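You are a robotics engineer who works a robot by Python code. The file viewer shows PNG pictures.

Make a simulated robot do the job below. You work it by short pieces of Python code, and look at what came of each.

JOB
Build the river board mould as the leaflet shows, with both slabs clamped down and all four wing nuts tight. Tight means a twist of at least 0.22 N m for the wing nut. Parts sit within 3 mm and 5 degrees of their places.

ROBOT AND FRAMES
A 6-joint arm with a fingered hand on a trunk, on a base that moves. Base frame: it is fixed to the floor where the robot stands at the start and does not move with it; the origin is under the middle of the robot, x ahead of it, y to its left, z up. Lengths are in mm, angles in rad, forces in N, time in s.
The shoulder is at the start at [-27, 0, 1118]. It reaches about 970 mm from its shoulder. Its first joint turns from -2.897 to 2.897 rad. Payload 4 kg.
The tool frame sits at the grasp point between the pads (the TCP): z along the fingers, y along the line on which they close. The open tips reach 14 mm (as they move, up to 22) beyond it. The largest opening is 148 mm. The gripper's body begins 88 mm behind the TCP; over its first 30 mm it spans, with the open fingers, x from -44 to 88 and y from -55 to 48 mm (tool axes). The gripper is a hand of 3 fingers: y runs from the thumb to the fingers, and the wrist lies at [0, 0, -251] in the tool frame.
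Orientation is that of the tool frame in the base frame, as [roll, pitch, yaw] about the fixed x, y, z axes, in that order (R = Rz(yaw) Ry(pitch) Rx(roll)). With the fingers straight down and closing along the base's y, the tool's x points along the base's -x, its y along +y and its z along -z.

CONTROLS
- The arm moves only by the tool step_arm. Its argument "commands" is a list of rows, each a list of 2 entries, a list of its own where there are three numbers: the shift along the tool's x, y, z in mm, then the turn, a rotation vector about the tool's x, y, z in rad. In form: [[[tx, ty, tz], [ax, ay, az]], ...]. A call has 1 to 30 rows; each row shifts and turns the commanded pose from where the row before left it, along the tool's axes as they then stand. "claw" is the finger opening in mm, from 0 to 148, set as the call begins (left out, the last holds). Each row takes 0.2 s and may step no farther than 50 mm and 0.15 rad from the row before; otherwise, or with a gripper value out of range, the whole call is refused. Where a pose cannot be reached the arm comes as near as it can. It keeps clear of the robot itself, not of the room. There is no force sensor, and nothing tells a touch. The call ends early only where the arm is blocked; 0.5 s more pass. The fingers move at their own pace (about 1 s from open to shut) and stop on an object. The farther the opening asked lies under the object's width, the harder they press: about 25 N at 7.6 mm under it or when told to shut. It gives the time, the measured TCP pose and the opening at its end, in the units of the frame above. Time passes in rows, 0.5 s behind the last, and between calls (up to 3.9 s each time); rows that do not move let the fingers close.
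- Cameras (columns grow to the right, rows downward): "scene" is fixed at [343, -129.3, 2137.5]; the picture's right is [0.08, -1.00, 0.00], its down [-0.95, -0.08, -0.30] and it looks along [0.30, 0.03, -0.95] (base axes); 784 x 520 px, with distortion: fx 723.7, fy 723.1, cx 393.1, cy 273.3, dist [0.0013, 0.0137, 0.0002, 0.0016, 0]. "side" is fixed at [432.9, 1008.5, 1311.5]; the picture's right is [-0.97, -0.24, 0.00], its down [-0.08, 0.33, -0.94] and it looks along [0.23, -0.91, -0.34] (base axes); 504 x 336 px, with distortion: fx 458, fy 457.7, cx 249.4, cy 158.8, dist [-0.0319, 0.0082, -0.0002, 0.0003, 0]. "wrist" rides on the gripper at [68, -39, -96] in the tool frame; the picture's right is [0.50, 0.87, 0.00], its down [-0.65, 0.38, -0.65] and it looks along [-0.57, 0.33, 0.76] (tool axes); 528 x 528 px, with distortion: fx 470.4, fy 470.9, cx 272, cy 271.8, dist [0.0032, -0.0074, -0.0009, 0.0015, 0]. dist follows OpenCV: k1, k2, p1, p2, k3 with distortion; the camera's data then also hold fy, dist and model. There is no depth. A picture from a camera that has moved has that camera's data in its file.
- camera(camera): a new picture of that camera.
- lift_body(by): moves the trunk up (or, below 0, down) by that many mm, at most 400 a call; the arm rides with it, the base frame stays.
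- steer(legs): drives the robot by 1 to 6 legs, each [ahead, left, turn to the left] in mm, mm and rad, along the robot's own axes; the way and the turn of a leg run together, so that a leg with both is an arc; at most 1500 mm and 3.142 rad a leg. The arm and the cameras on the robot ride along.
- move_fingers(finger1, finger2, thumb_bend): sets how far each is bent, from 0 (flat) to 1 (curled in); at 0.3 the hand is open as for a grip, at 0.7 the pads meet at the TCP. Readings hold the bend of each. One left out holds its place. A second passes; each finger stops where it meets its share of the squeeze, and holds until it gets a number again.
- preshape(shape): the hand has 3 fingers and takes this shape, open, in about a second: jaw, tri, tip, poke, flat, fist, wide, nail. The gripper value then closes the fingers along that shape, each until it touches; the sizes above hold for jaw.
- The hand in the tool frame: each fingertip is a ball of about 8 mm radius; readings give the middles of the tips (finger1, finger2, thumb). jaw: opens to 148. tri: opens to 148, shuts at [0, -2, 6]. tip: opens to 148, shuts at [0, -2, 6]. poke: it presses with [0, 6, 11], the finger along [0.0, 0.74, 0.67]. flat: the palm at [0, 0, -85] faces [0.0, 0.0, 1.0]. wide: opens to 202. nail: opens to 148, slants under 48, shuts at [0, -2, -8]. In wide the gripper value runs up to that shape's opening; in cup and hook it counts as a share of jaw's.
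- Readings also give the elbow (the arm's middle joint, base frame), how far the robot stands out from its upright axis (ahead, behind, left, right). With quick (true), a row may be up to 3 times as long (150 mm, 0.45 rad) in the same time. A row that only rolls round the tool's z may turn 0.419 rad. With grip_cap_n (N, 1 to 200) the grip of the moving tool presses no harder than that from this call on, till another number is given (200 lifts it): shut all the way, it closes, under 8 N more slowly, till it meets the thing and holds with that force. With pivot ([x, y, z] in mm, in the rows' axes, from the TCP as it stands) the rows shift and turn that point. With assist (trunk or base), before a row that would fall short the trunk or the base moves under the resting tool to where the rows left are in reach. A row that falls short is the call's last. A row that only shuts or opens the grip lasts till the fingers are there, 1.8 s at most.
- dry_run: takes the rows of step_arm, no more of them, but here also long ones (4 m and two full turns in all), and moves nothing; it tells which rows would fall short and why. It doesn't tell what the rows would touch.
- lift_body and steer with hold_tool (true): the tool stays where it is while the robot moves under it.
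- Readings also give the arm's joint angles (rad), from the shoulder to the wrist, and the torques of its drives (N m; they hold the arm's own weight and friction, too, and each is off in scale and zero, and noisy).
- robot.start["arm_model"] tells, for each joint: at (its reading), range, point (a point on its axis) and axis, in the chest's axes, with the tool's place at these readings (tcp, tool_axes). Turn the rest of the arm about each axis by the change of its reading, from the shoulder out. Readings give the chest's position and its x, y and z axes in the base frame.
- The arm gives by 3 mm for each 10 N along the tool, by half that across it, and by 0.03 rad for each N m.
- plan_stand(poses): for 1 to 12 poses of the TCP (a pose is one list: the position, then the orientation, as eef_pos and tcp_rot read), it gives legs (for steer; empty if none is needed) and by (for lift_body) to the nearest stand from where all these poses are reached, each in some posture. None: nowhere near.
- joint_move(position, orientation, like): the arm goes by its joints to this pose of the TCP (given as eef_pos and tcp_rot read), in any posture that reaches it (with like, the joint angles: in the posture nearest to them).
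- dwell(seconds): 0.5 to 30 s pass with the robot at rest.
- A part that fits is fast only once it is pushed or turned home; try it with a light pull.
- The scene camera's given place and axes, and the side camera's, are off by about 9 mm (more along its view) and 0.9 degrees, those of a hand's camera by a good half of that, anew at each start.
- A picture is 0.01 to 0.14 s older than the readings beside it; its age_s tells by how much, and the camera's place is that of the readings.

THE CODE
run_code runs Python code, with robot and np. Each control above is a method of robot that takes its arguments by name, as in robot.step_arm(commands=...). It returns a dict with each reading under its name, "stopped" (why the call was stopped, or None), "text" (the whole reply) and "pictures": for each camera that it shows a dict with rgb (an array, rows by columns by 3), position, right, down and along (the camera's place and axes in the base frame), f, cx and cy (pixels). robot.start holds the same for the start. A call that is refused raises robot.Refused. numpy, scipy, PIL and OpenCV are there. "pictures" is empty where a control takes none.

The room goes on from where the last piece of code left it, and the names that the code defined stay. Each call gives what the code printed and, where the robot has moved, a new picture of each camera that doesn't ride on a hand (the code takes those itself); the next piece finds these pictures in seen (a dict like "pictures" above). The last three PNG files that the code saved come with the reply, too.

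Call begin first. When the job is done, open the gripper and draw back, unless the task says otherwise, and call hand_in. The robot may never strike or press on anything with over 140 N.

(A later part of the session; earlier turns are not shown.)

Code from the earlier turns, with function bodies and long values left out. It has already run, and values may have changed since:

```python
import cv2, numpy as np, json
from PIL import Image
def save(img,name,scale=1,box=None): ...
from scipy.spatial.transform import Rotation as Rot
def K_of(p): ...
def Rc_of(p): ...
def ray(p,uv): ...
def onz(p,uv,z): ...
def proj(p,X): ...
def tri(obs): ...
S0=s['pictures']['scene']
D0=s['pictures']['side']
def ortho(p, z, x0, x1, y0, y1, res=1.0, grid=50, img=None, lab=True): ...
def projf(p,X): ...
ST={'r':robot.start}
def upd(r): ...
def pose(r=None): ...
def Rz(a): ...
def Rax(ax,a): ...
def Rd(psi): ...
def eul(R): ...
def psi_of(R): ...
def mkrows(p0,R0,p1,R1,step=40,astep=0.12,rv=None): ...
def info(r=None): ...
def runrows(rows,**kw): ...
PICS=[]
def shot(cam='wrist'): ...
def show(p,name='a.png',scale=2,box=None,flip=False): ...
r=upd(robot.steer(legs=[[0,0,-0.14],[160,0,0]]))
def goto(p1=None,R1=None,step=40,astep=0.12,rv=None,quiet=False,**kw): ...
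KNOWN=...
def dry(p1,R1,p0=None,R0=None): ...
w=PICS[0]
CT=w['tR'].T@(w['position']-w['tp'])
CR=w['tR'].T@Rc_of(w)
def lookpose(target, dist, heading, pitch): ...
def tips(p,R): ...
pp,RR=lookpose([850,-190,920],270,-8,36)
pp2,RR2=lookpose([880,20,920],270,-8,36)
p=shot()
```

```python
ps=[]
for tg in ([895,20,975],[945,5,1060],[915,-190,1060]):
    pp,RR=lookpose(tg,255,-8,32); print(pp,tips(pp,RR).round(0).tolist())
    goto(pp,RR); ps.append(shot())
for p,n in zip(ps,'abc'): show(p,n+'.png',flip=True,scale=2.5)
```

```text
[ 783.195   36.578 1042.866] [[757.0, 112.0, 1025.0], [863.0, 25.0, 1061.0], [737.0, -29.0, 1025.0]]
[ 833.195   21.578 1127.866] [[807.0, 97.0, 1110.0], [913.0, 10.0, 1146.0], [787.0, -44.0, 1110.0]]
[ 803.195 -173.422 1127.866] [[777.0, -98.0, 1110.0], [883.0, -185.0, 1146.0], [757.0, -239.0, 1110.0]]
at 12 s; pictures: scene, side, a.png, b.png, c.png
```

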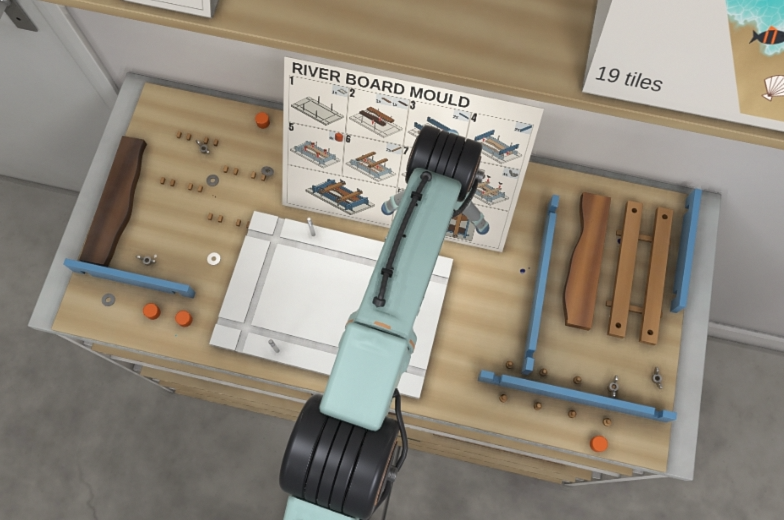

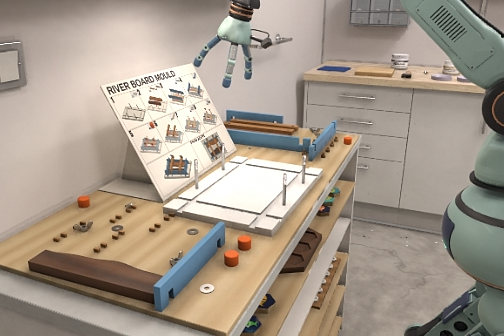

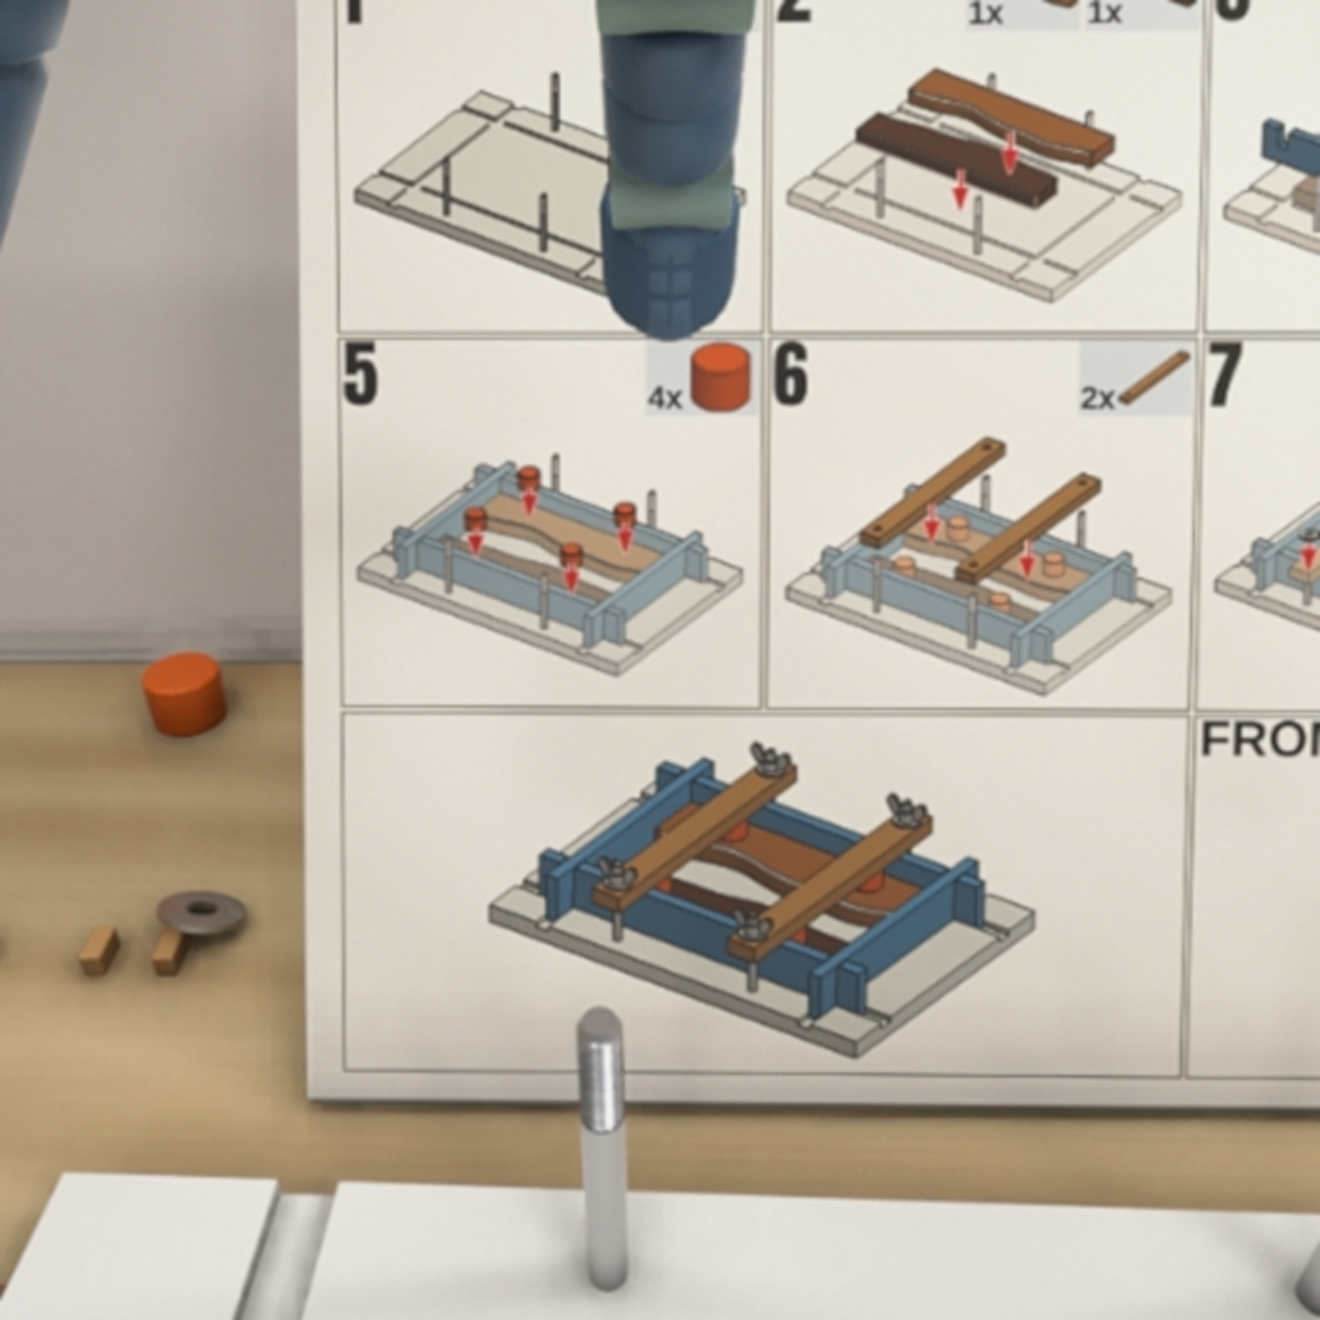

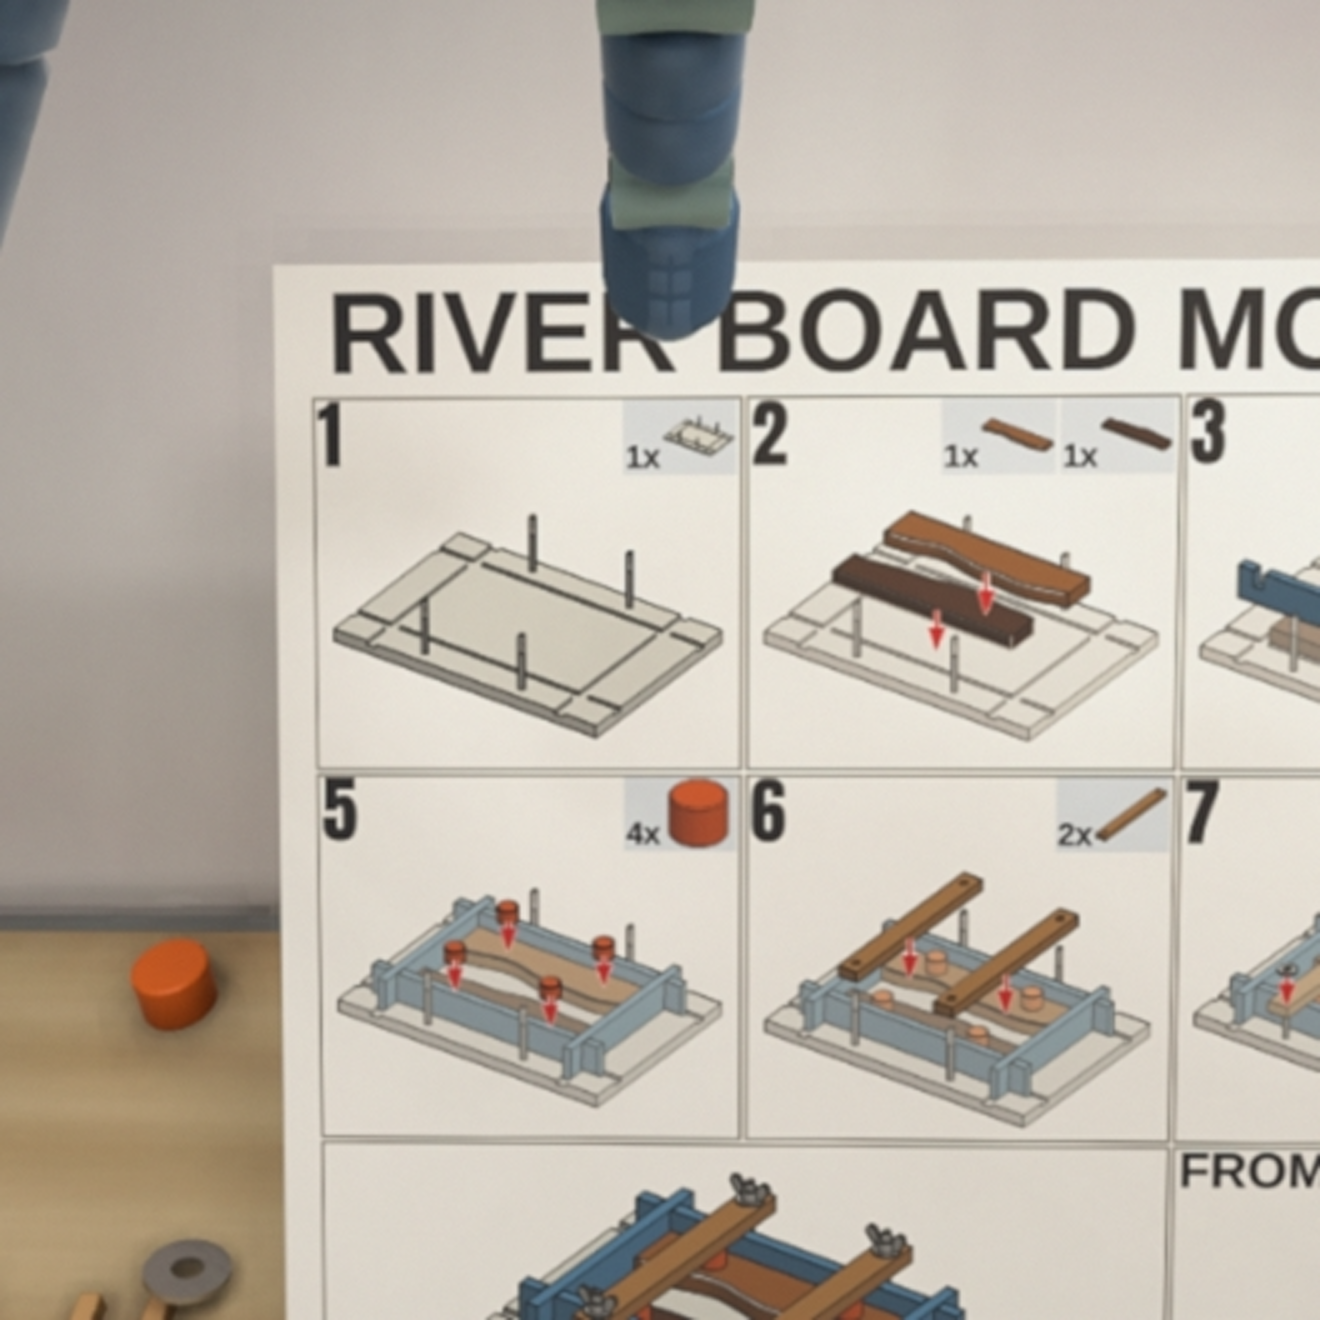

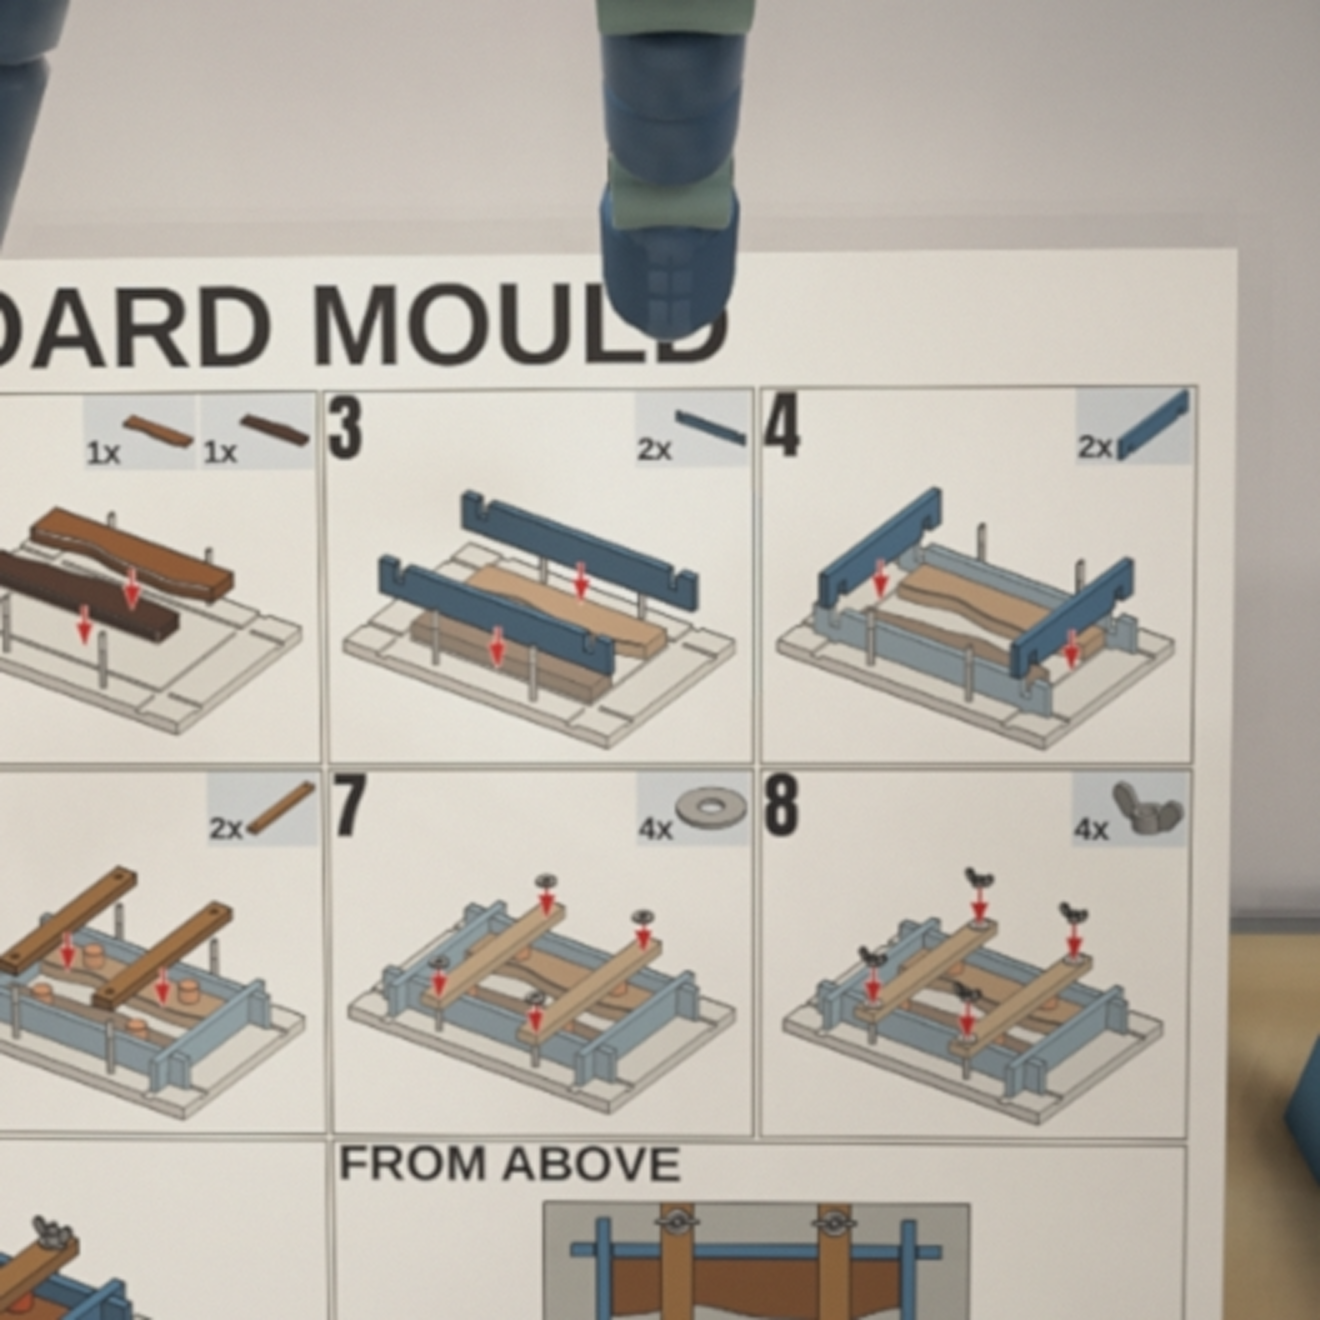

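```python
for w in PICS:
    print(w['tR'].T@(w['position']-w['tp']), np.degrees(Rot.from_matrix(CR.T@w['tR'].T@Rc_of(w)).as_rotvec()), w['position'],w['along'].tolist())
for i in range(3):
    r=robot.dwell(seconds=0.5); upd(r); print(r['eef_pos'],r['tcp_rot'],r['joint angles'],r['joint torques'],r['chest position'],r['robot x, y, heading']); q=shot(); print(q['position'],q['along'].tolist(), np.abs(q['rgb'].astype(float)-ps[-1]['rgb']).mean())
```

```text
[ 67.714 -40.737 -94.529] [-0. -0.  0.] [ 256.9 -250.5 1222.7] [0.9999, -0.0003, 0.0093]
[ 66.344 -39.815 -96.794] [ 0.088 -0.084  0.082] [ 636.3 -158.7 1080.1] [0.8023, -0.1162, -0.5855]
[ 65.594 -38.795 -97.902] [ 0.111 -0.1   -0.014] [ 679.7   47.4 1113.8] [0.8376, -0.1161, -0.5337]
[ 66.68  -40.217 -96.695] [-0.058  0.018 -0.062] [ 731.2   35.1 1198.7] [0.841, -0.1138, -0.5291]
[ 67.62  -39.259 -95.605] [ 0.225 -0.029 -0.084] [ 702.8 -161.3 1194.6] [0.842, -0.1118, -0.5278]
[805.4, -174.4, 1126.8] [2.982, 0.26, 2.458] [0.106, 0.55, 0.0, 1.04, 0.056, 1.112, -1.169] [0.97, -22.6, 0.37, -6.65, 0.01, -0.23, 0.07] [103.7, -15.5, 1122.1] [165.1, -22.6, -0.138]
[ 703.  -161.  1194.8] [0.8419, -0.1159, -0.527] 16.853562853917968
[805.4, -174.4, 1126.8] [2.982, 0.26, 2.458] [0.106, 0.55, 0.0, 1.04, 0.056, 1.112, -1.169] [0.83, -22.43, 0.5, -6.27, 0.06, -0.25, 0.05] [103.7, -15.6, 1122.1] [165.1, -22.6, -0.138]
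[ 703.  -161.  1194.8] [0.8419, -0.116, -0.527] 19.82351450107132
[805.4, -174.4, 1126.7] [2.982, 0.26, 2.458] [0.106, 0.55, 0.0, 1.04, 0.056, 1.112, -1.169] [0.72, -22.2, 0.13, -6.67, 0.03, -0.23, 0.08] [103.7, -15.6, 1122.1] [165.1, -22.6, -0.138]
[ 703.  -161.  1194.7] [0.8419, -0.116, -0.5271] 8.101224125726967
at 14 s; pictures: scene, side
```

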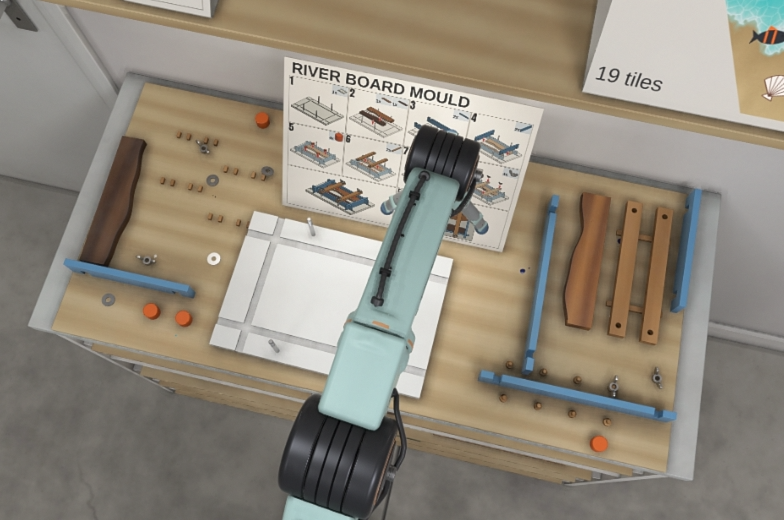

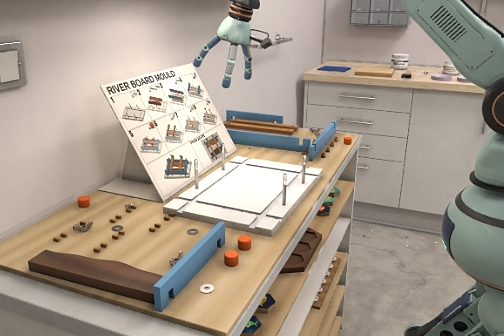

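```python
def settle(t=0.5): return upd(robot.dwell(seconds=t))
MC=np.array([682,7,878.])
cal=[]
def leaf_clear(P):  # distance in front of the leaflet plane (+ = clear)
    n=np.array([-0.866*0.990,0.866*0.139,0.5]); return (np.atleast_2d(P)-np.array([830,-95,865.]))@n
for h,pi,d in [(0,49,330),(45,49,330),(85,49,330),(45,75,330),(0,80,330),(-45,49,330),(-90,49,330),(-90,80,330),(-135,60,310),(-180,60,300),(-225,60,310)]:
    pp,RR=lookpose(MC,d,h,pi)
    pts=np.vstack([tips(pp,RR),pp+RR@(CT*1.0),pp+RR@np.array([100,-60,-100])])
    print(h,pi,pp,leaf_clear(pts).min().round(0),pts[:,2].min().round(0))
```

```text
0 49 [ 544.467    7.69  1032.475] 267.0 1026.0
45 49 [ 584.262  -89.763 1032.475] 249.0 1026.0
85 49 [ 669.326 -129.949 1032.475] 151.0 1026.0
45 75 [ 641.988  -32.037 1077.132] 217.0 1036.0
0 80 [ 643.672    7.69  1081.246] 198.0 1034.0
-45 49 [ 585.237  104.738 1032.475] 258.0 1026.0
-90 49 [ 682.69   144.533 1032.475] 180.0 1026.0
-90 80 [ 682.69    45.328 1081.246] 203.0 1034.0
-135 60 [ 750.051   74.013 1038.574] 106.0 1017.0
-180 60 [ 772.492    6.244 1029.921] 101.0 1008.0
-225 60 [ 749.013  -61.051 1038.574] 95.0 1017.0
at 14 s; pictures: none, as the robot has not moved
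```

```python
goto([680,-60,1060],Rd(-30))
for h,pi,d in [(0,49,330),(45,49,330),(85,49,330),(45,75,330),(0,80,330),(-45,49,330),(-90,49,330),(-90,80,330),(-135,60,310),(-180,60,300),(-225,60,310)]:
    pp,RR=lookpose(MC,d,h,pi)
    t=dry(pp,RR)
    if not t.startswith('every'): print(h,pi,t.split('\n')[0]); continue
    goto(pp,RR); settle(); cal.append(shot())
info()
def sheet(ps,name,cols=4,scale=0.7,flip=False):
    ims=[cv2.resize((p['rgb'] if isinstance(p,dict) else p),None,fx=scale,fy=scale,interpolation=cv2.INTER_AREA if scale<1 else cv2.INTER_CUBIC) for p in ps]
    if flip: ims=[i[::-1,::-1] for i in ims]
    while len(ims)%cols: ims.append(np.zeros_like(ims[0]))
    Image.fromarray(np.vstack([np.hstack(ims[i:i+cols]) for i in range(0,len(ims),cols)])).save(name)
sheet(cal,'a.png',4,0.75,True)
```

```text
t 39.8 p [ 749.   -61.1 1038. ] psi 105.3 z [ 0.133 -0.133 -0.982] w 147.9 q [-0.131, 0.496, 0.0, 1.374, -0.176, 1.005, 2.955] base [165.1, -22.6, -0.138] trunk [-268.0, 49.0]
at 40 s; pictures: scene, side, a.png
```

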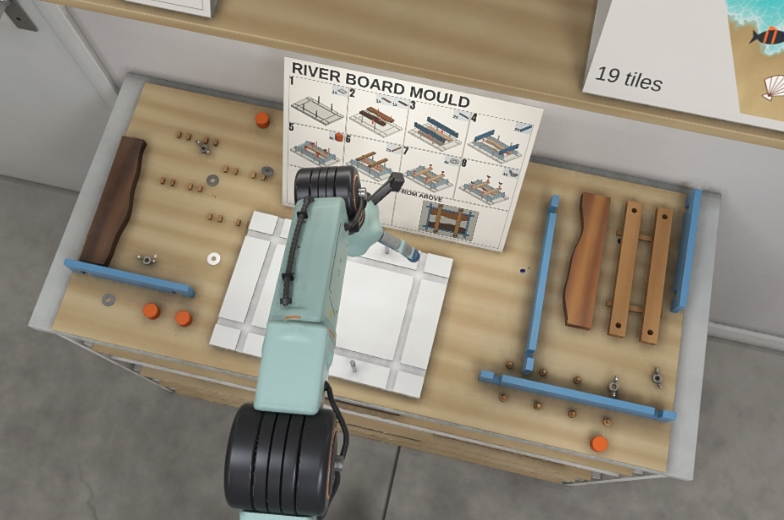

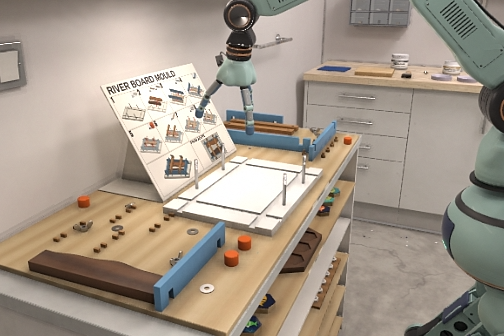

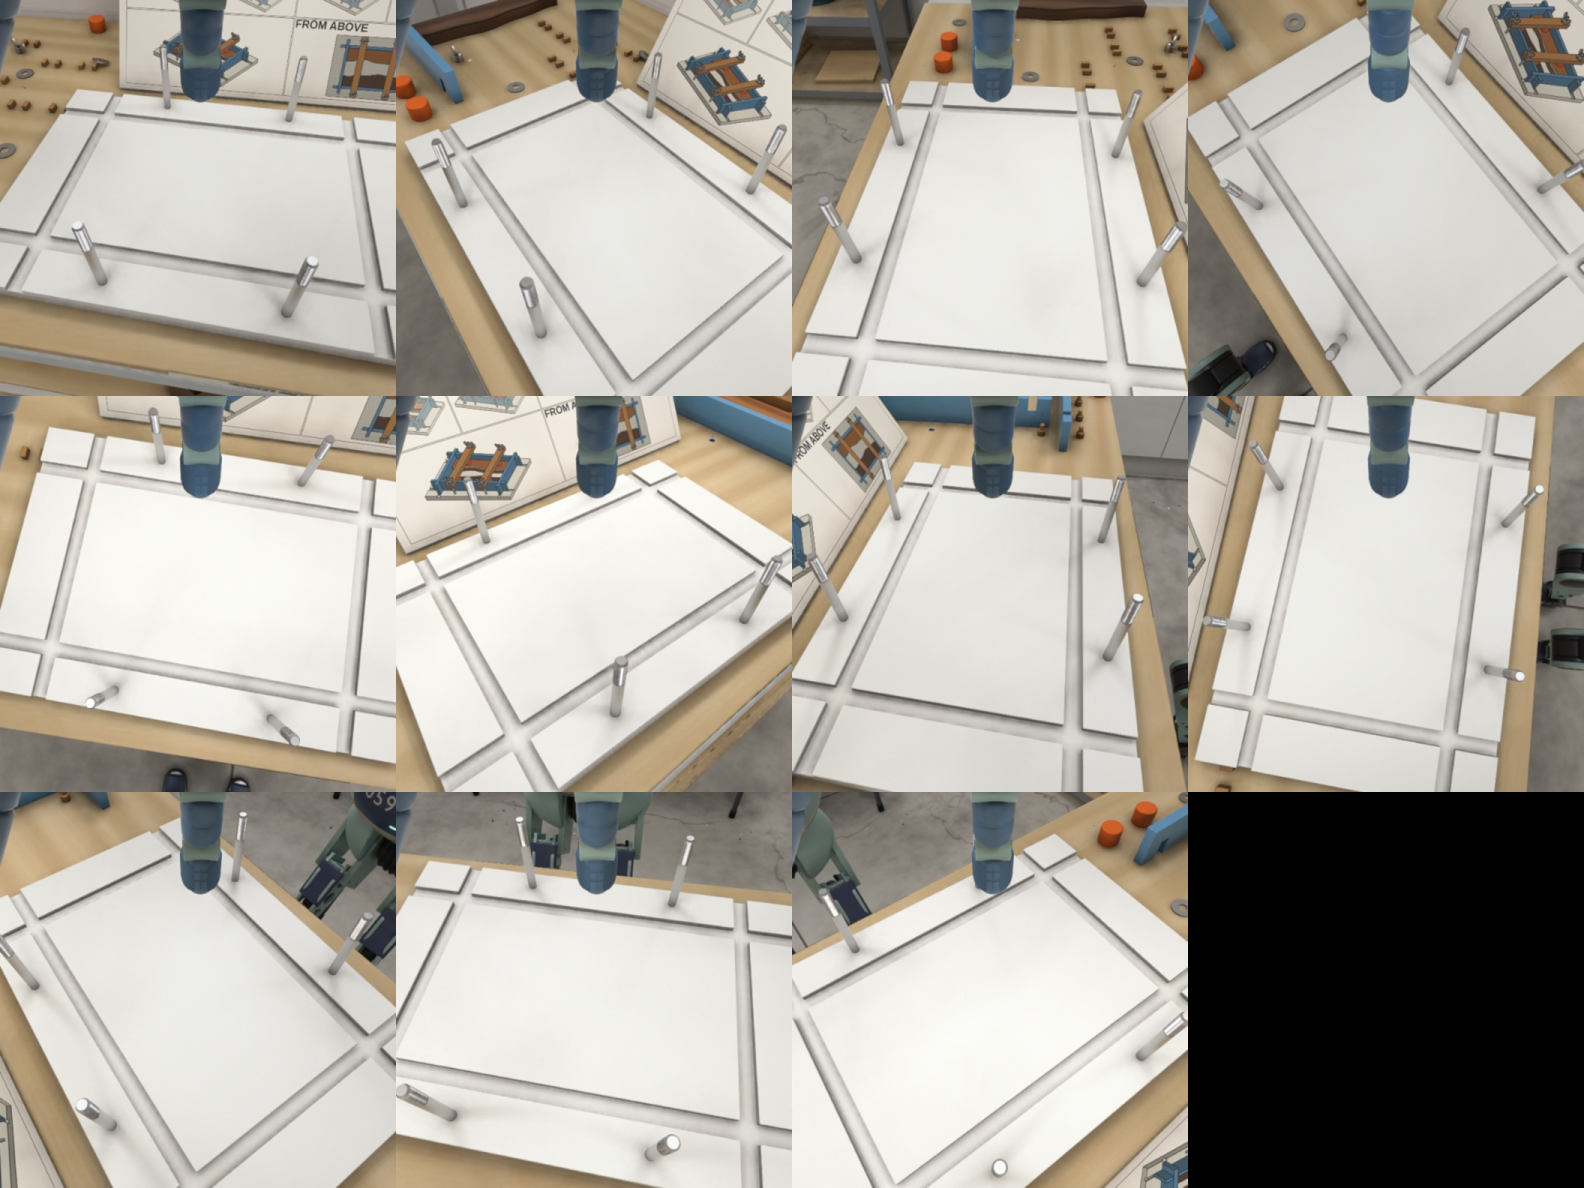

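```python
from scipy.optimize import least_squares
from scipy.ndimage import map_coordinates, gaussian_filter
def gray(p):
    if 'g' not in p: p['g']=gaussian_filter(p['rgb'].astype(float).mean(2),0.6)
    return p['g']
FM=np.zeros((528,528),bool); FM[385:,228:293]=True; FM[420:,500:]=True   # open jaw fingers
def seg(A,B,step=4,trim=2):
    A=np.array(A,float);B=np.array(B,float);L=np.linalg.norm(B-A)
    n=max(2,int((L-2*trim)/step)); t=np.linspace(trim/L,1-trim/L,n)
    return t
def search(g,uv,nrm,rng,pol,mask=None,minG=2.0):
    # pol: +1 brighter towards +nrm, -1 darker, 0 any. g may be HxW or HxWx3
    s=np.arange(-rng-1,rng+1.01,0.5)
    tg=np.stack([-nrm[:,1],nrm[:,0]],1)
    prof=0
    for o in(-1,0,1):
        pts=uv[:,None,:]+nrm[:,None,:]*s[None,:,None]+tg[:,None,:]*o
        if g.ndim==2: prof=prof+map_coordinates(g,[pts[...,1],pts[...,0]],order=1,mode='nearest')/3
        else: prof=prof+np.stack([map_coordinates(g[...,c],[pts[...,1],pts[...,0]],order=1,mode='nearest') for c in range(3)],-1)/3
    d=(prof[:,2:]-prof[:,:-2]); s2=s[1:-1]
    if g.ndim==3: d=np.linalg.norm(d,axis=-1)/np.sqrt(3)
    else:
        pol=np.broadcast_to(pol,(len(uv),))[:,None]; d=np.where(pol==0,np.abs(d),d*pol)
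    i=np.argmax(d[:,1:-1],1)+1; k=np.arange(len(uv))
    a,b,c=d[k,i-1],d[k,i],d[k,i+1]
    off=s2[i]+0.5*np.clip(0.5*(a-c)/np.minimum(a-2*b+c,-1e-6),-1,1)
    H,W=g.shape[:2]
    ok=(b>minG)&(b>=a)&(b>=c)&(uv[:,0]>rng+2)&(uv[:,0]<W-rng-3)&(uv[:,1]>rng+2)&(uv[:,1]<H-rng-3)
    if mask is not None:
        ii=np.clip(uv.round().astype(int),0,[W-1,H-1]); ok&=~mask[ii[:,1],ii[:,0]]
    return uv+nrm*off[:,None],ok,b
def plate_pts(d,d0=None):
    # returns local points (a,b), tangent, inward normal; sampling fixed by d0
    d0=d if d0 is None else d0
    def iv(a1,a2,a3): return [(-a3,-a2),(-a1,a1),(a2,a3)]
    P=[];N=[]
    for (A,A0) in zip(iv(*d[:3]),iv(*d0[:3])):
        for (B,B0) in zip(iv(*d[3:]),iv(*d0[3:])):
            ta=seg([A0[0]],[A0[1]],5,4);tb=seg([B0[0]],[B0[1]],5,4)
            for k,sg in((0,1),(1,-1)):
                P+=[(A[k],B[0]+t*(B[1]-B[0])) for t in tb];N+=[(sg,0)]*len(tb)
                P+=[(A[0]+t*(A[1]-A[0]),B[k]) for t in ta];N+=[(0,sg)]*len(ta)
    P=np.c_[np.array(P),np.zeros(len(P))];N=np.c_[np.array(N,float),np.zeros(len(N))]
    return P,N
def camwith(p,x):
    q=dict(p);R=Rc_of(p);q['position']=np.array(p['position'])+R@x[:3];R=R@Rot.from_rotvec(x[3:6]).as_matrix()
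    q['right'],q['down'],q['along']=R.T;return q
def img_normals(p,P,N,T=None):
    uv=projf(p,P); T=np.cross(N,[0,0,1.]) if T is None else T
    t=projf(p,P+T*0.5)-uv; n=np.stack([-t[:,1],t[:,0]],1); n/=np.linalg.norm(n,axis=1)[:,None]+1e-9
    sg=np.sign(((projf(p,P+N*0.5)-uv)*n).sum(1)); return uv,n*sg[:,None]
def overlay(p,pts,scale=2,col=(255,0,0),im=None,rad=1):
    if im is None: im=cv2.resize(p['rgb'],None,fx=scale,fy=scale,interpolation=cv2.INTER_CUBIC)
    for u in projf(p,pts):
        if abs(u).max()<2000: cv2.circle(im,(int(round(((u[0]+.5)*scale-.5)*16)),int(round(((u[1]+.5)*scale-.5)*16))),int(rad*16),col,-1,cv2.LINE_AA,4)
    return im
d0=np.array([80,94,131,131,145,192.])
P,N=plate_pts(d0); W=lambda P,c,yaw:P@Rz(yaw).T+c
sheet([overlay(q,W(P,MC,-9),1.5) for q in (cal[0],cal[4],cal[7],cal[9])],'a.png',2,1,True)
```

```text
at 40 s; pictures: a.png
```

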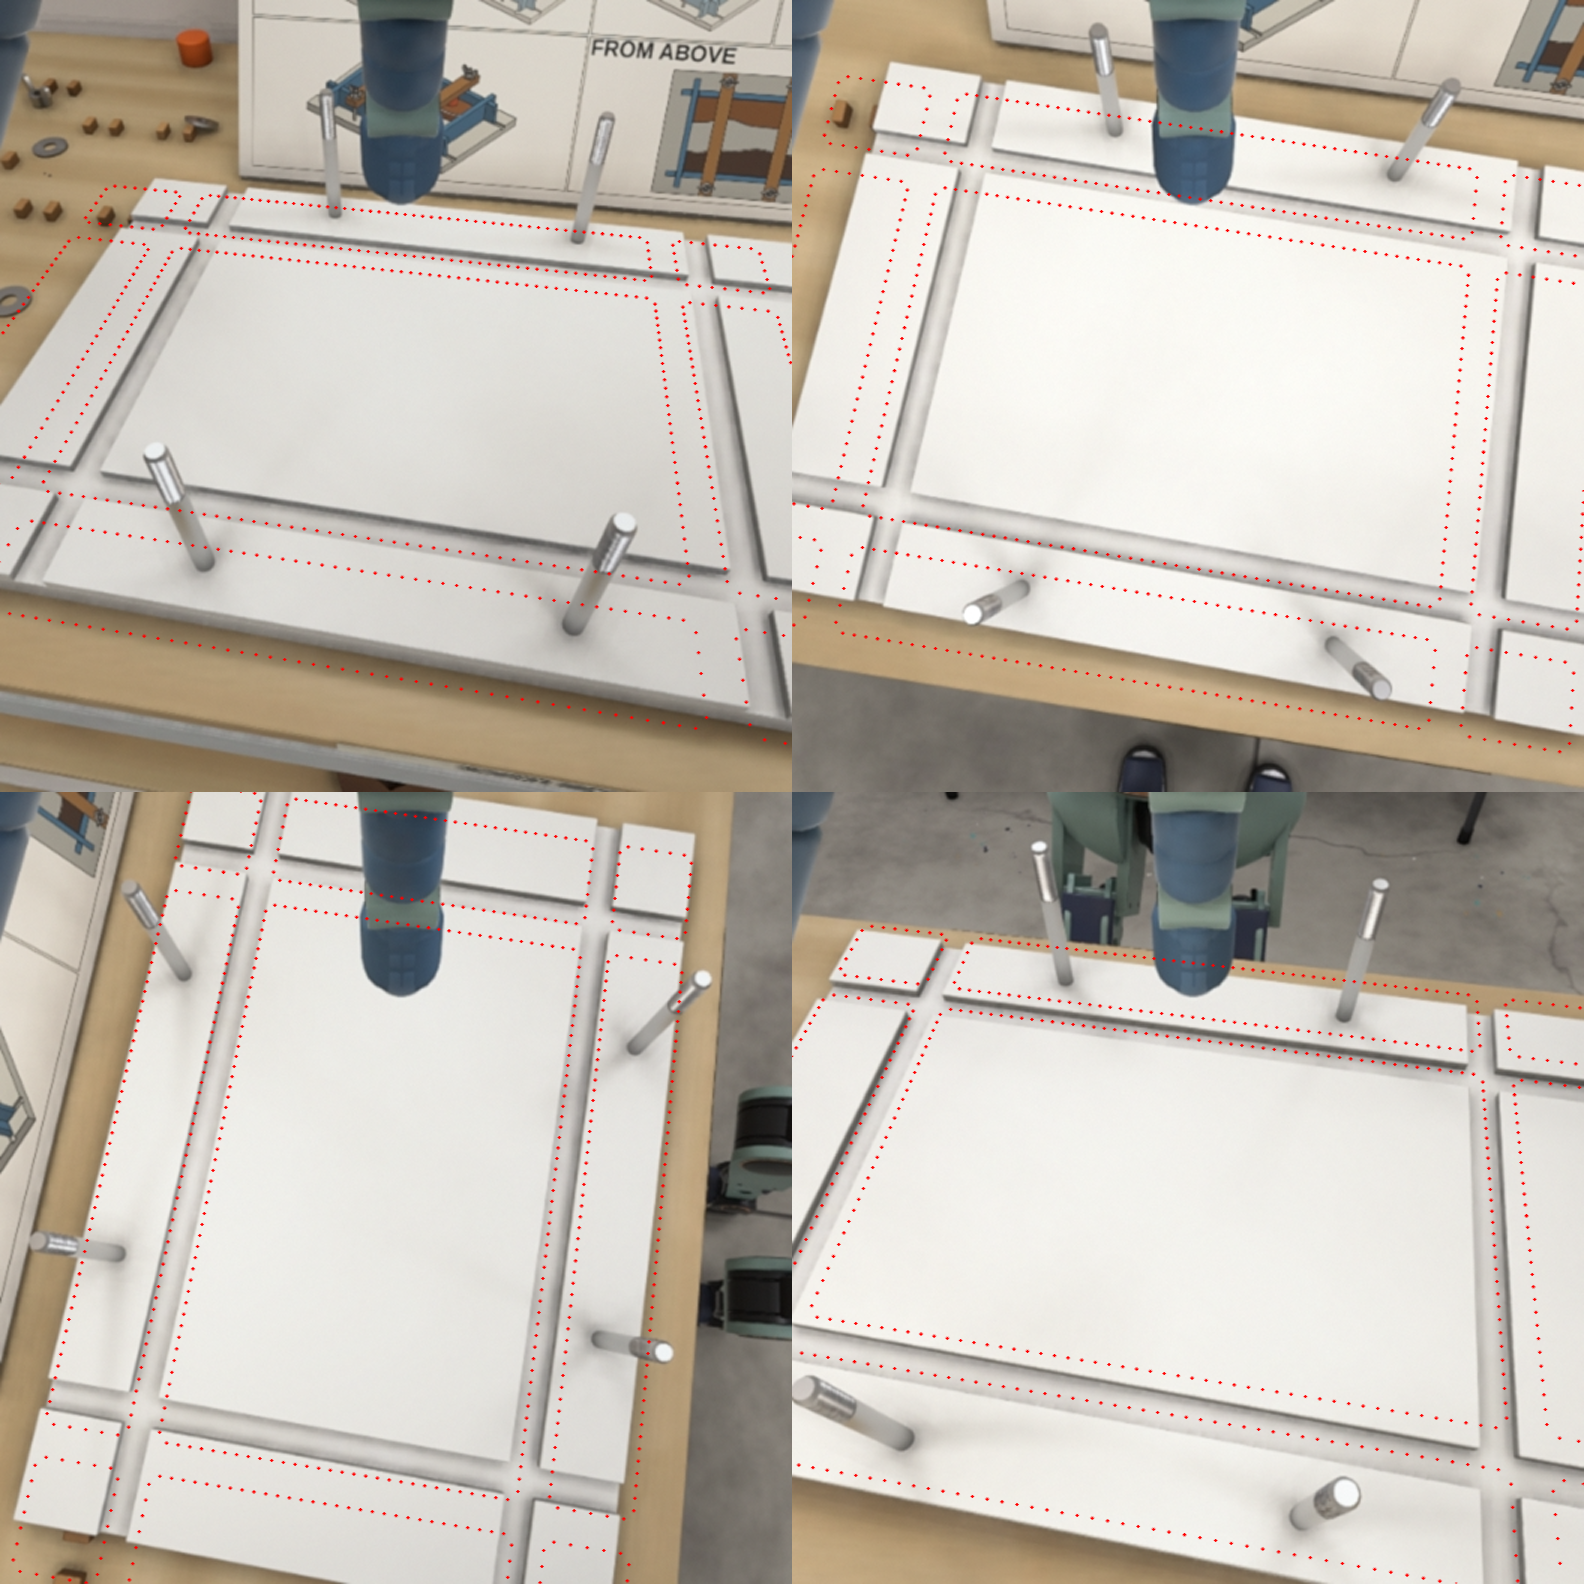

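```python
def unf(X,Y,sc=1.5,ox=0,oy=0): return (527-((X-ox+.5)/sc-.5),527-((Y-oy+.5)/sc-.5))
obs=[(0,(1,1),unf(220,238)),(0,(-1,1),unf(102,471)),(0,(-1,-1),unf(731,571)),
(4,(1,1),unf(985,173,ox=792)),(4,(1,-1),unf(1507,256,ox=792)),(4,(-1,1),unf(914,491,ox=792)),(4,(-1,-1),unf(1470,593,ox=792)),
(7,(1,-1),unf(271,880,oy=792)),(7,(-1,-1),unf(584,927,oy=792)),(7,(1,1),unf(161,1397,oy=792)),(7,(-1,1),unf(508,1461,oy=792)),
(9,(-1,-1),unf(935,1010,ox=792,oy=792)),(9,(-1,1),unf(1471,1085,ox=792,oy=792)),(9,(1,1),unf(1479,1446,ox=792,oy=792))]
def f(x):
    return np.concatenate([projf(camwith(cal[i],x[6:12]),W(np.array([[sa*x[4],sb*x[5],0]]),x[:3],x[3]))[0]-uv for i,(sa,sb),uv in obs]+[x[6:9]/10,x[9:12]/0.02])
o=least_squares(f,np.r_[MC,-9,80,131,np.zeros(6)],x_scale=[1]*9+[.002]*3); print(o.x,np.abs(o.fun).max())
x=o.x
dims=np.array([x[4],x[4]+14,x[4]+51,x[5],x[5]+14,x[5]+61]); pc=x[:3].copy(); pyaw=x[3]; he=x[6:12].copy()
dl=np.zeros((len(cal),6))
for it,rng in enumerate([7,5,3,2,2]):
    dref=dims.copy(); P,N=plate_pts(dims); M=[]
    for i,q in enumerate(cal):
        c=camwith(camwith(q,he),dl[i]); uv,n=img_normals(c,W(P,pc,pyaw),N@Rz(pyaw).T)
        m,ok,b=search(gray(q),uv,n,rng,1,FM,3); M.append((m,n,ok))
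    free=it>=1
    def f(x):
        P,_=plate_pts(x[4:10],dref); Pw=W(P,x[:3],x[3]); out=[]
        d=x[16:].reshape(-1,6) if free else dl
        for i,q in enumerate(cal):
            m,n,ok=M[i]; out.append(((projf(camwith(camwith(q,x[10:16]),d[i]),Pw[ok])-m[ok])*n[ok]).sum(1)/0.5*0.3)
        out+=[x[10:13]/10,x[13:16]/0.02]
        if free: out+=[(d/np.array([.7,.7,.7,.002,.002,.002])).ravel()]
        return np.concatenate(out)
    x0=np.r_[pc,pyaw,dims,he,dl.ravel() if free else []]
    o=least_squares(f,x0,loss='soft_l1',f_scale=1 if it<2 else 0.6,x_scale=np.r_[[1]*13,[.002]*3,[1,1,1,.002,.002,.002]*len(cal) if free else []],max_nfev=15)
    x=o.x;pc=x[:3];pyaw=x[3];dims=x[4:10];he=x[10:16]
    if free: dl=x[16:].reshape(-1,6)
    print(pc,pyaw,dims,he[:3],np.degrees(he[3:]),np.median(np.abs(o.fun))/0.6)
print(dl[:,:3]);print(np.degrees(dl[:,3:]))
P,N=plate_pts(dims)
sheet([overlay(camwith(camwith(cal[i],he),dl[i]),W(P,pc,pyaw),1.5) for i in (0,4,7,9)],'a.png',2,1,True)
```

```text
[687.423  -6.441 878.574 -11.166  77.786 126.273   5.654   4.017   4.809   0.015   0.002   0.023] 2.511040930811646
[689.065  -7.988 879.55 ] -10.111730053383653 [ 82.747  96.665 135.487 134.799 148.669 197.952] [  3.134   2.13  -15.261] [0.413 0.513 0.293] 0.7951438356544365
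[688.794  -7.656 878.97 ] -10.205888278549569 [ 79.402  92.886 130.174 129.53  142.953 190.287] [ 3.528  1.616 -1.706] [0.389 0.404 0.381] 0.13189005021428937
[688.809  -7.68  879.468] -10.108969299801572 [ 79.249  92.743 129.978 129.229 142.689 189.983] [ 3.324  1.61  -1.566] [0.326 0.442 0.29 ] 0.09533471939265316
[688.814  -7.687 879.425] -10.11662785513998 [ 79.277  92.774 130.022 129.294 142.747 190.054] [ 3.336  1.615 -1.649] [0.332 0.44  0.297] 0.0974708075732028
[688.814  -7.687 879.42 ] -10.116679577037587 [ 79.274  92.77  130.017 129.29  142.743 190.047] [ 3.335  1.614 -1.637] [0.333 0.44  0.297] 0.09679098043059618
[[ 0.32   0.655 -0.767]
 [-0.473  0.067 -0.742]
 [ 0.101  0.205  0.111]
 [ 0.259 -0.108  0.652]
 [-0.794  0.109 -0.436]
 [-0.871 -0.24   0.802]
 [ 0.034 -0.214 -0.355]
 [ 0.712 -0.234  0.624]
 [-0.276  0.051 -0.087]
 [ 1.078 -0.148 -0.112]
 [-0.052  0.098  0.466]]
[[-0.06  -0.006  0.042]
 [-0.031 -0.028  0.048]
 [ 0.015 -0.004  0.059]
 [ 0.173  0.029  0.047]
 [-0.044  0.007 -0.007]
 [ 0.047 -0.004 -0.046]
 [-0.018 -0.012 -0.037]
 [-0.035  0.021 -0.054]
 [-0.002 -0.024 -0.064]
 [ 0.104  0.001  0.005]
 [-0.012  0.024  0.006]]
at 40 s; pictures: a.png
```

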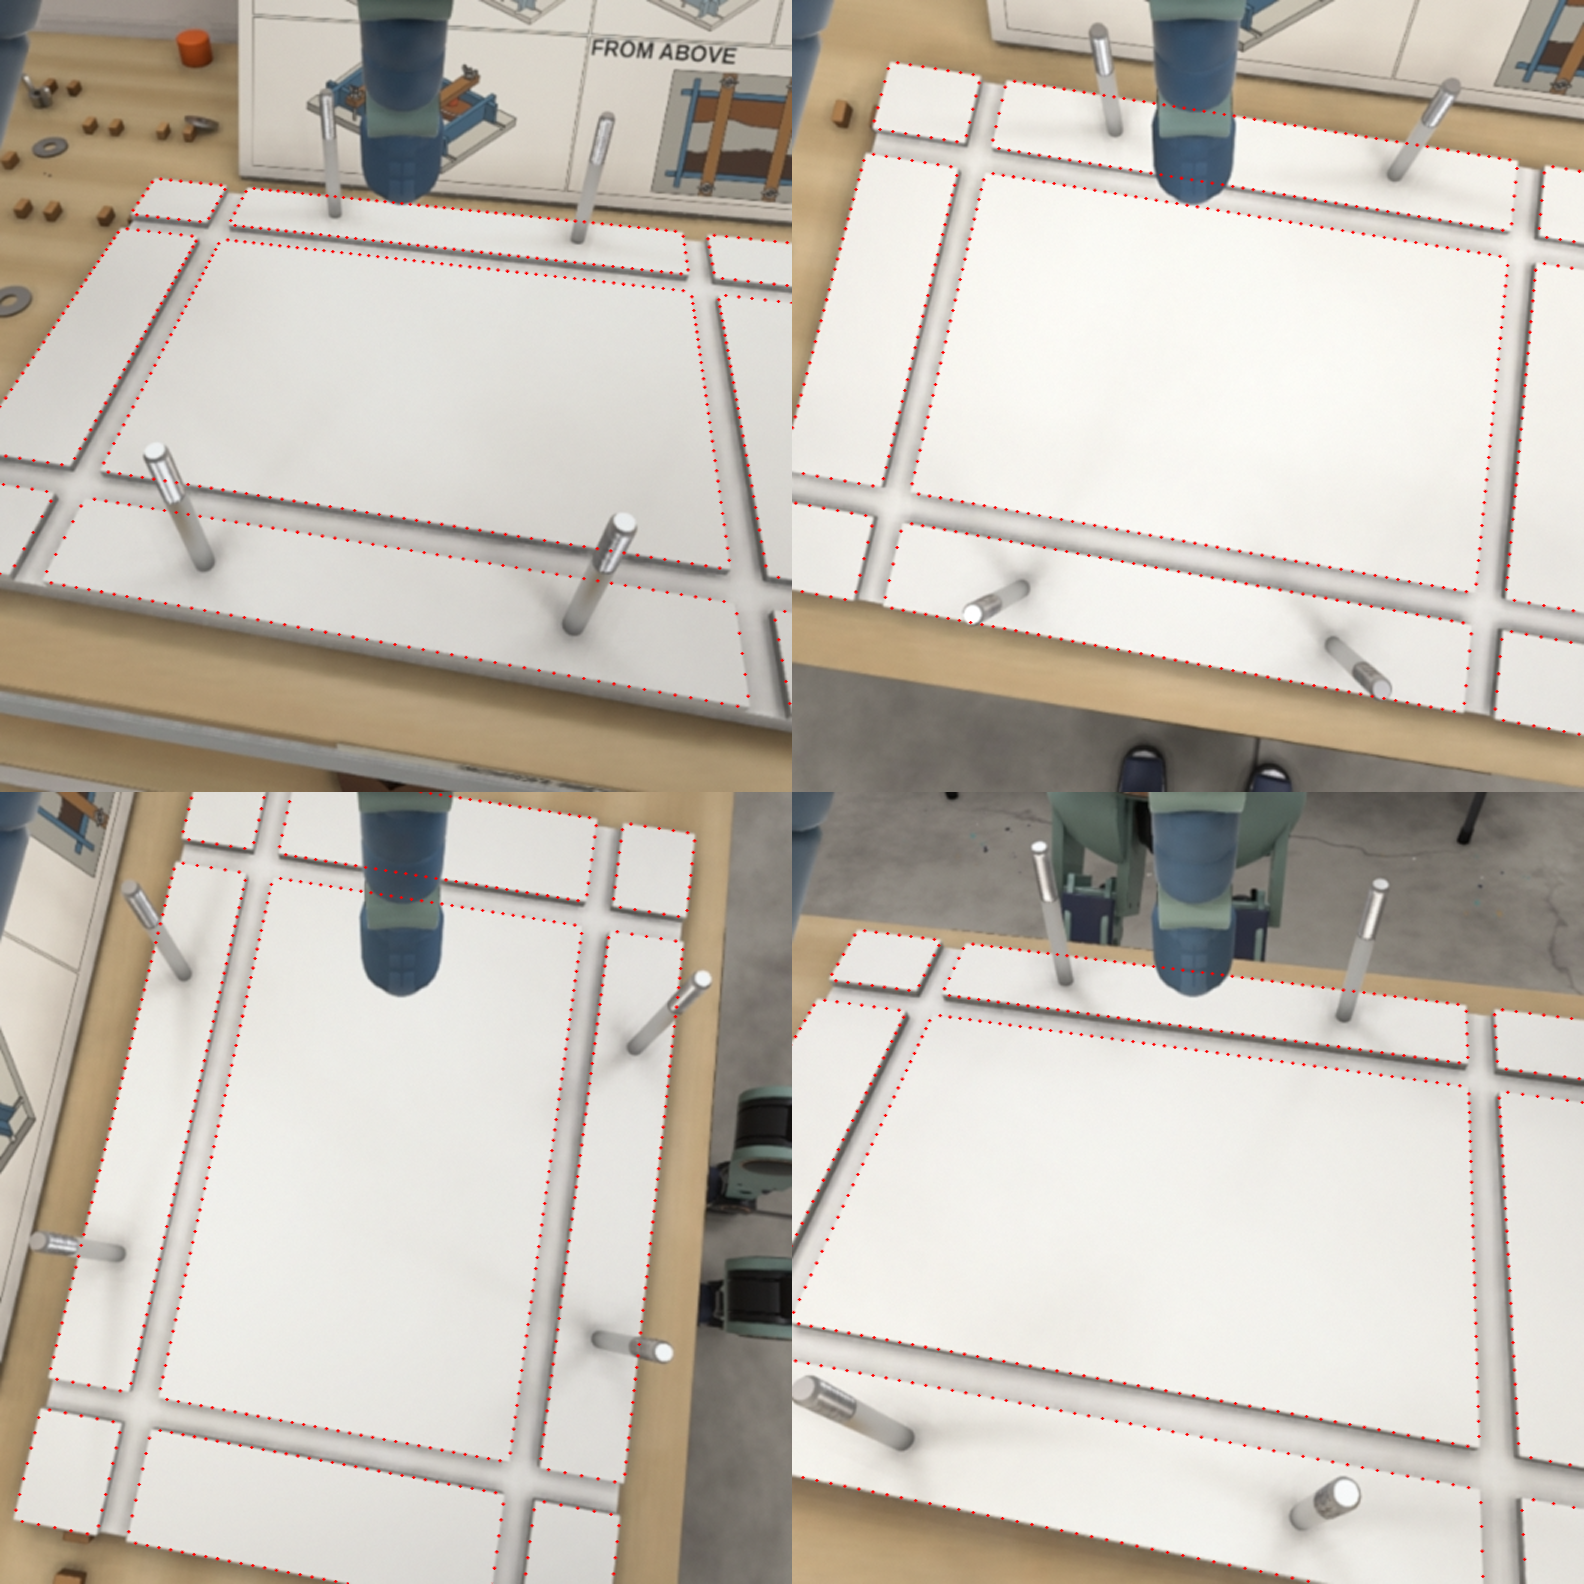

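```python
PC=pc.copy();PYAW=float(pyaw);DIMS=np.array([79.25,92.75,130,129.25,142.75,190]);HE=he.copy()
RM=Rz(PYAW)
def M2W(P): return np.array(P,float)@RM.T+PC
def W2M(P): return (np.array(P,float)-PC)@RM
calc=[camwith(camwith(q,he),dl[i]) for i,q in enumerate(cal)]
cts=np.array([c['tR'].T@(c['position']-c['tp']) for c in calc]); crs=Rot.from_matrix([c['tR'].T@Rc_of(c) for c in calc])
CT=cts.mean(0);CR=crs.mean().as_matrix();print(CT,cts.std(0),np.degrees((crs.mean().inv()*crs).as_rotvec()).std(0))
print([ (c['tR']@(t-CT)).round(2).tolist() for c,t in zip(calc,cts)])
# rods
for nm,ob in dict(FL=[(0,unf(155,452)),(4,unf(973,614,ox=792)),(7,unf(664,1352,oy=792)),(9,unf(1380,885,ox=792,oy=792))],
 FR=[(0,unf(624,523)),(4,unf(1382,689,ox=792)),(7,unf(703,979,oy=792)),(9,unf(1040,848,ox=792,oy=792))],
 BL=[(4,unf(1098,31,ox=792)),(7,unf(38,1241,oy=792)),(9,unf(1346,1492,ox=792,oy=792))],
 BR=[(0,unf(607,117)),(4,unf(1451,87,ox=792)),(7,unf(130,887,oy=792)),(9,unf(806,1388,ox=792,oy=792))]).items():
    X,e=tri([(calc[i],uv) for i,uv in ob]); print(nm,W2M(X),e)
def pnp(p,pts,uvs,sp=10,sa=0.02):
    f=lambda x:np.r_[(projf(camwith(p,x),np.array(pts,float))-np.array(uvs)).ravel()/0.7,x[:3]/sp,x[3:]/sa]
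    o=least_squares(f,np.zeros(6),x_scale=[1,1,1,.002,.002,.002]); return o.x,o.fun
def fit_plate(p,x=None,rngs=(3,2,2),mask=None,sp=0.5,sa=0.0015,keep=None):
    x=np.zeros(6) if x is None else x; P,N=plate_pts(DIMS)
    if keep is not None: k=keep(P,N);P=P[k];N=N[k]
    Pw=M2W(P)
    for rng in rngs:
        uv,n=img_normals(camwith(p,x),Pw,N@RM.T); m,ok,b=search(gray(p),uv,n,rng,1,mask,3)
        f=lambda x:np.r_[((projf(camwith(p,x),Pw[ok])-m[ok])*n[ok]).sum(1)*0.6,x[:3]/sp,x[3:]/sa]
        o=least_squares(f,x,loss='cauchy',f_scale=0.5,x_scale=[1,1,1,.002,.002,.002]);x=o.x
    return x,np.median(np.abs(o.fun))/0.6,ok.sum()
xs,_=pnp(S0,M2W([[-130,190,0],[-130,-190,0],[130,190,0],[130,-190,0]]),[(210,344),(421,396),(254,211),(453,258)])
XS,e,n=fit_plate(S0,xs,sp=10,sa=0.02);print(XS,e,n)
xs,_=pnp(D0,M2W([[-130,190,0],[-130,-190,0],[130,190,0],[130,-190,0]]),[(272,231),(322.5,169),(163,207),(237,156)])
XD,e,n=fit_plate(D0,xs,sp=10,sa=0.02);print(XD,e,n)
S1=camwith(S0,XS);D1=camwith(D0,XD);P,N=plate_pts(DIMS)
save(overlay(S1,M2W(P),2),'a.png');save(overlay(D1,M2W(P),3),'b.png')
```

```text
[ 68.974 -36.043 -98.919] [0.885 0.994 0.717] [0.05  0.049 0.061]
[[0.76, -1.0, -0.24], [0.52, -1.56, -1.1], [0.84, -1.27, 0.14], [-0.18, -1.53, -0.94], [0.8, -0.31, 0.57], [0.72, -0.54, -0.1], [1.1, -0.31, 0.14], [0.5, -2.01, 0.27], [-0.13, -0.87, 0.1], [0.4, -1.31, 0.18], [0.3, -1.88, 0.32]]
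FL [-112.086   70.049   75.479] [0.08, 0.23, 0.31, 0.16]
FR [-112.109  -69.944   75.52 ] [0.19, 0.3, 0.29, 0.5]
BL [111.841  70.021  75.738] [0.22, 0.2, 0.21]
BR [111.723 -70.025  74.957] [0.22, 0.3, 0.58, 0.28]
[ 7.382 -4.873 14.19  -0.     0.007  0.009] 0.17532324416221576 624
[-11.561  -5.813   6.827   0.003   0.003  -0.005] 0.15232730945910813 568
at 40 s; pictures: a.png, b.png
```

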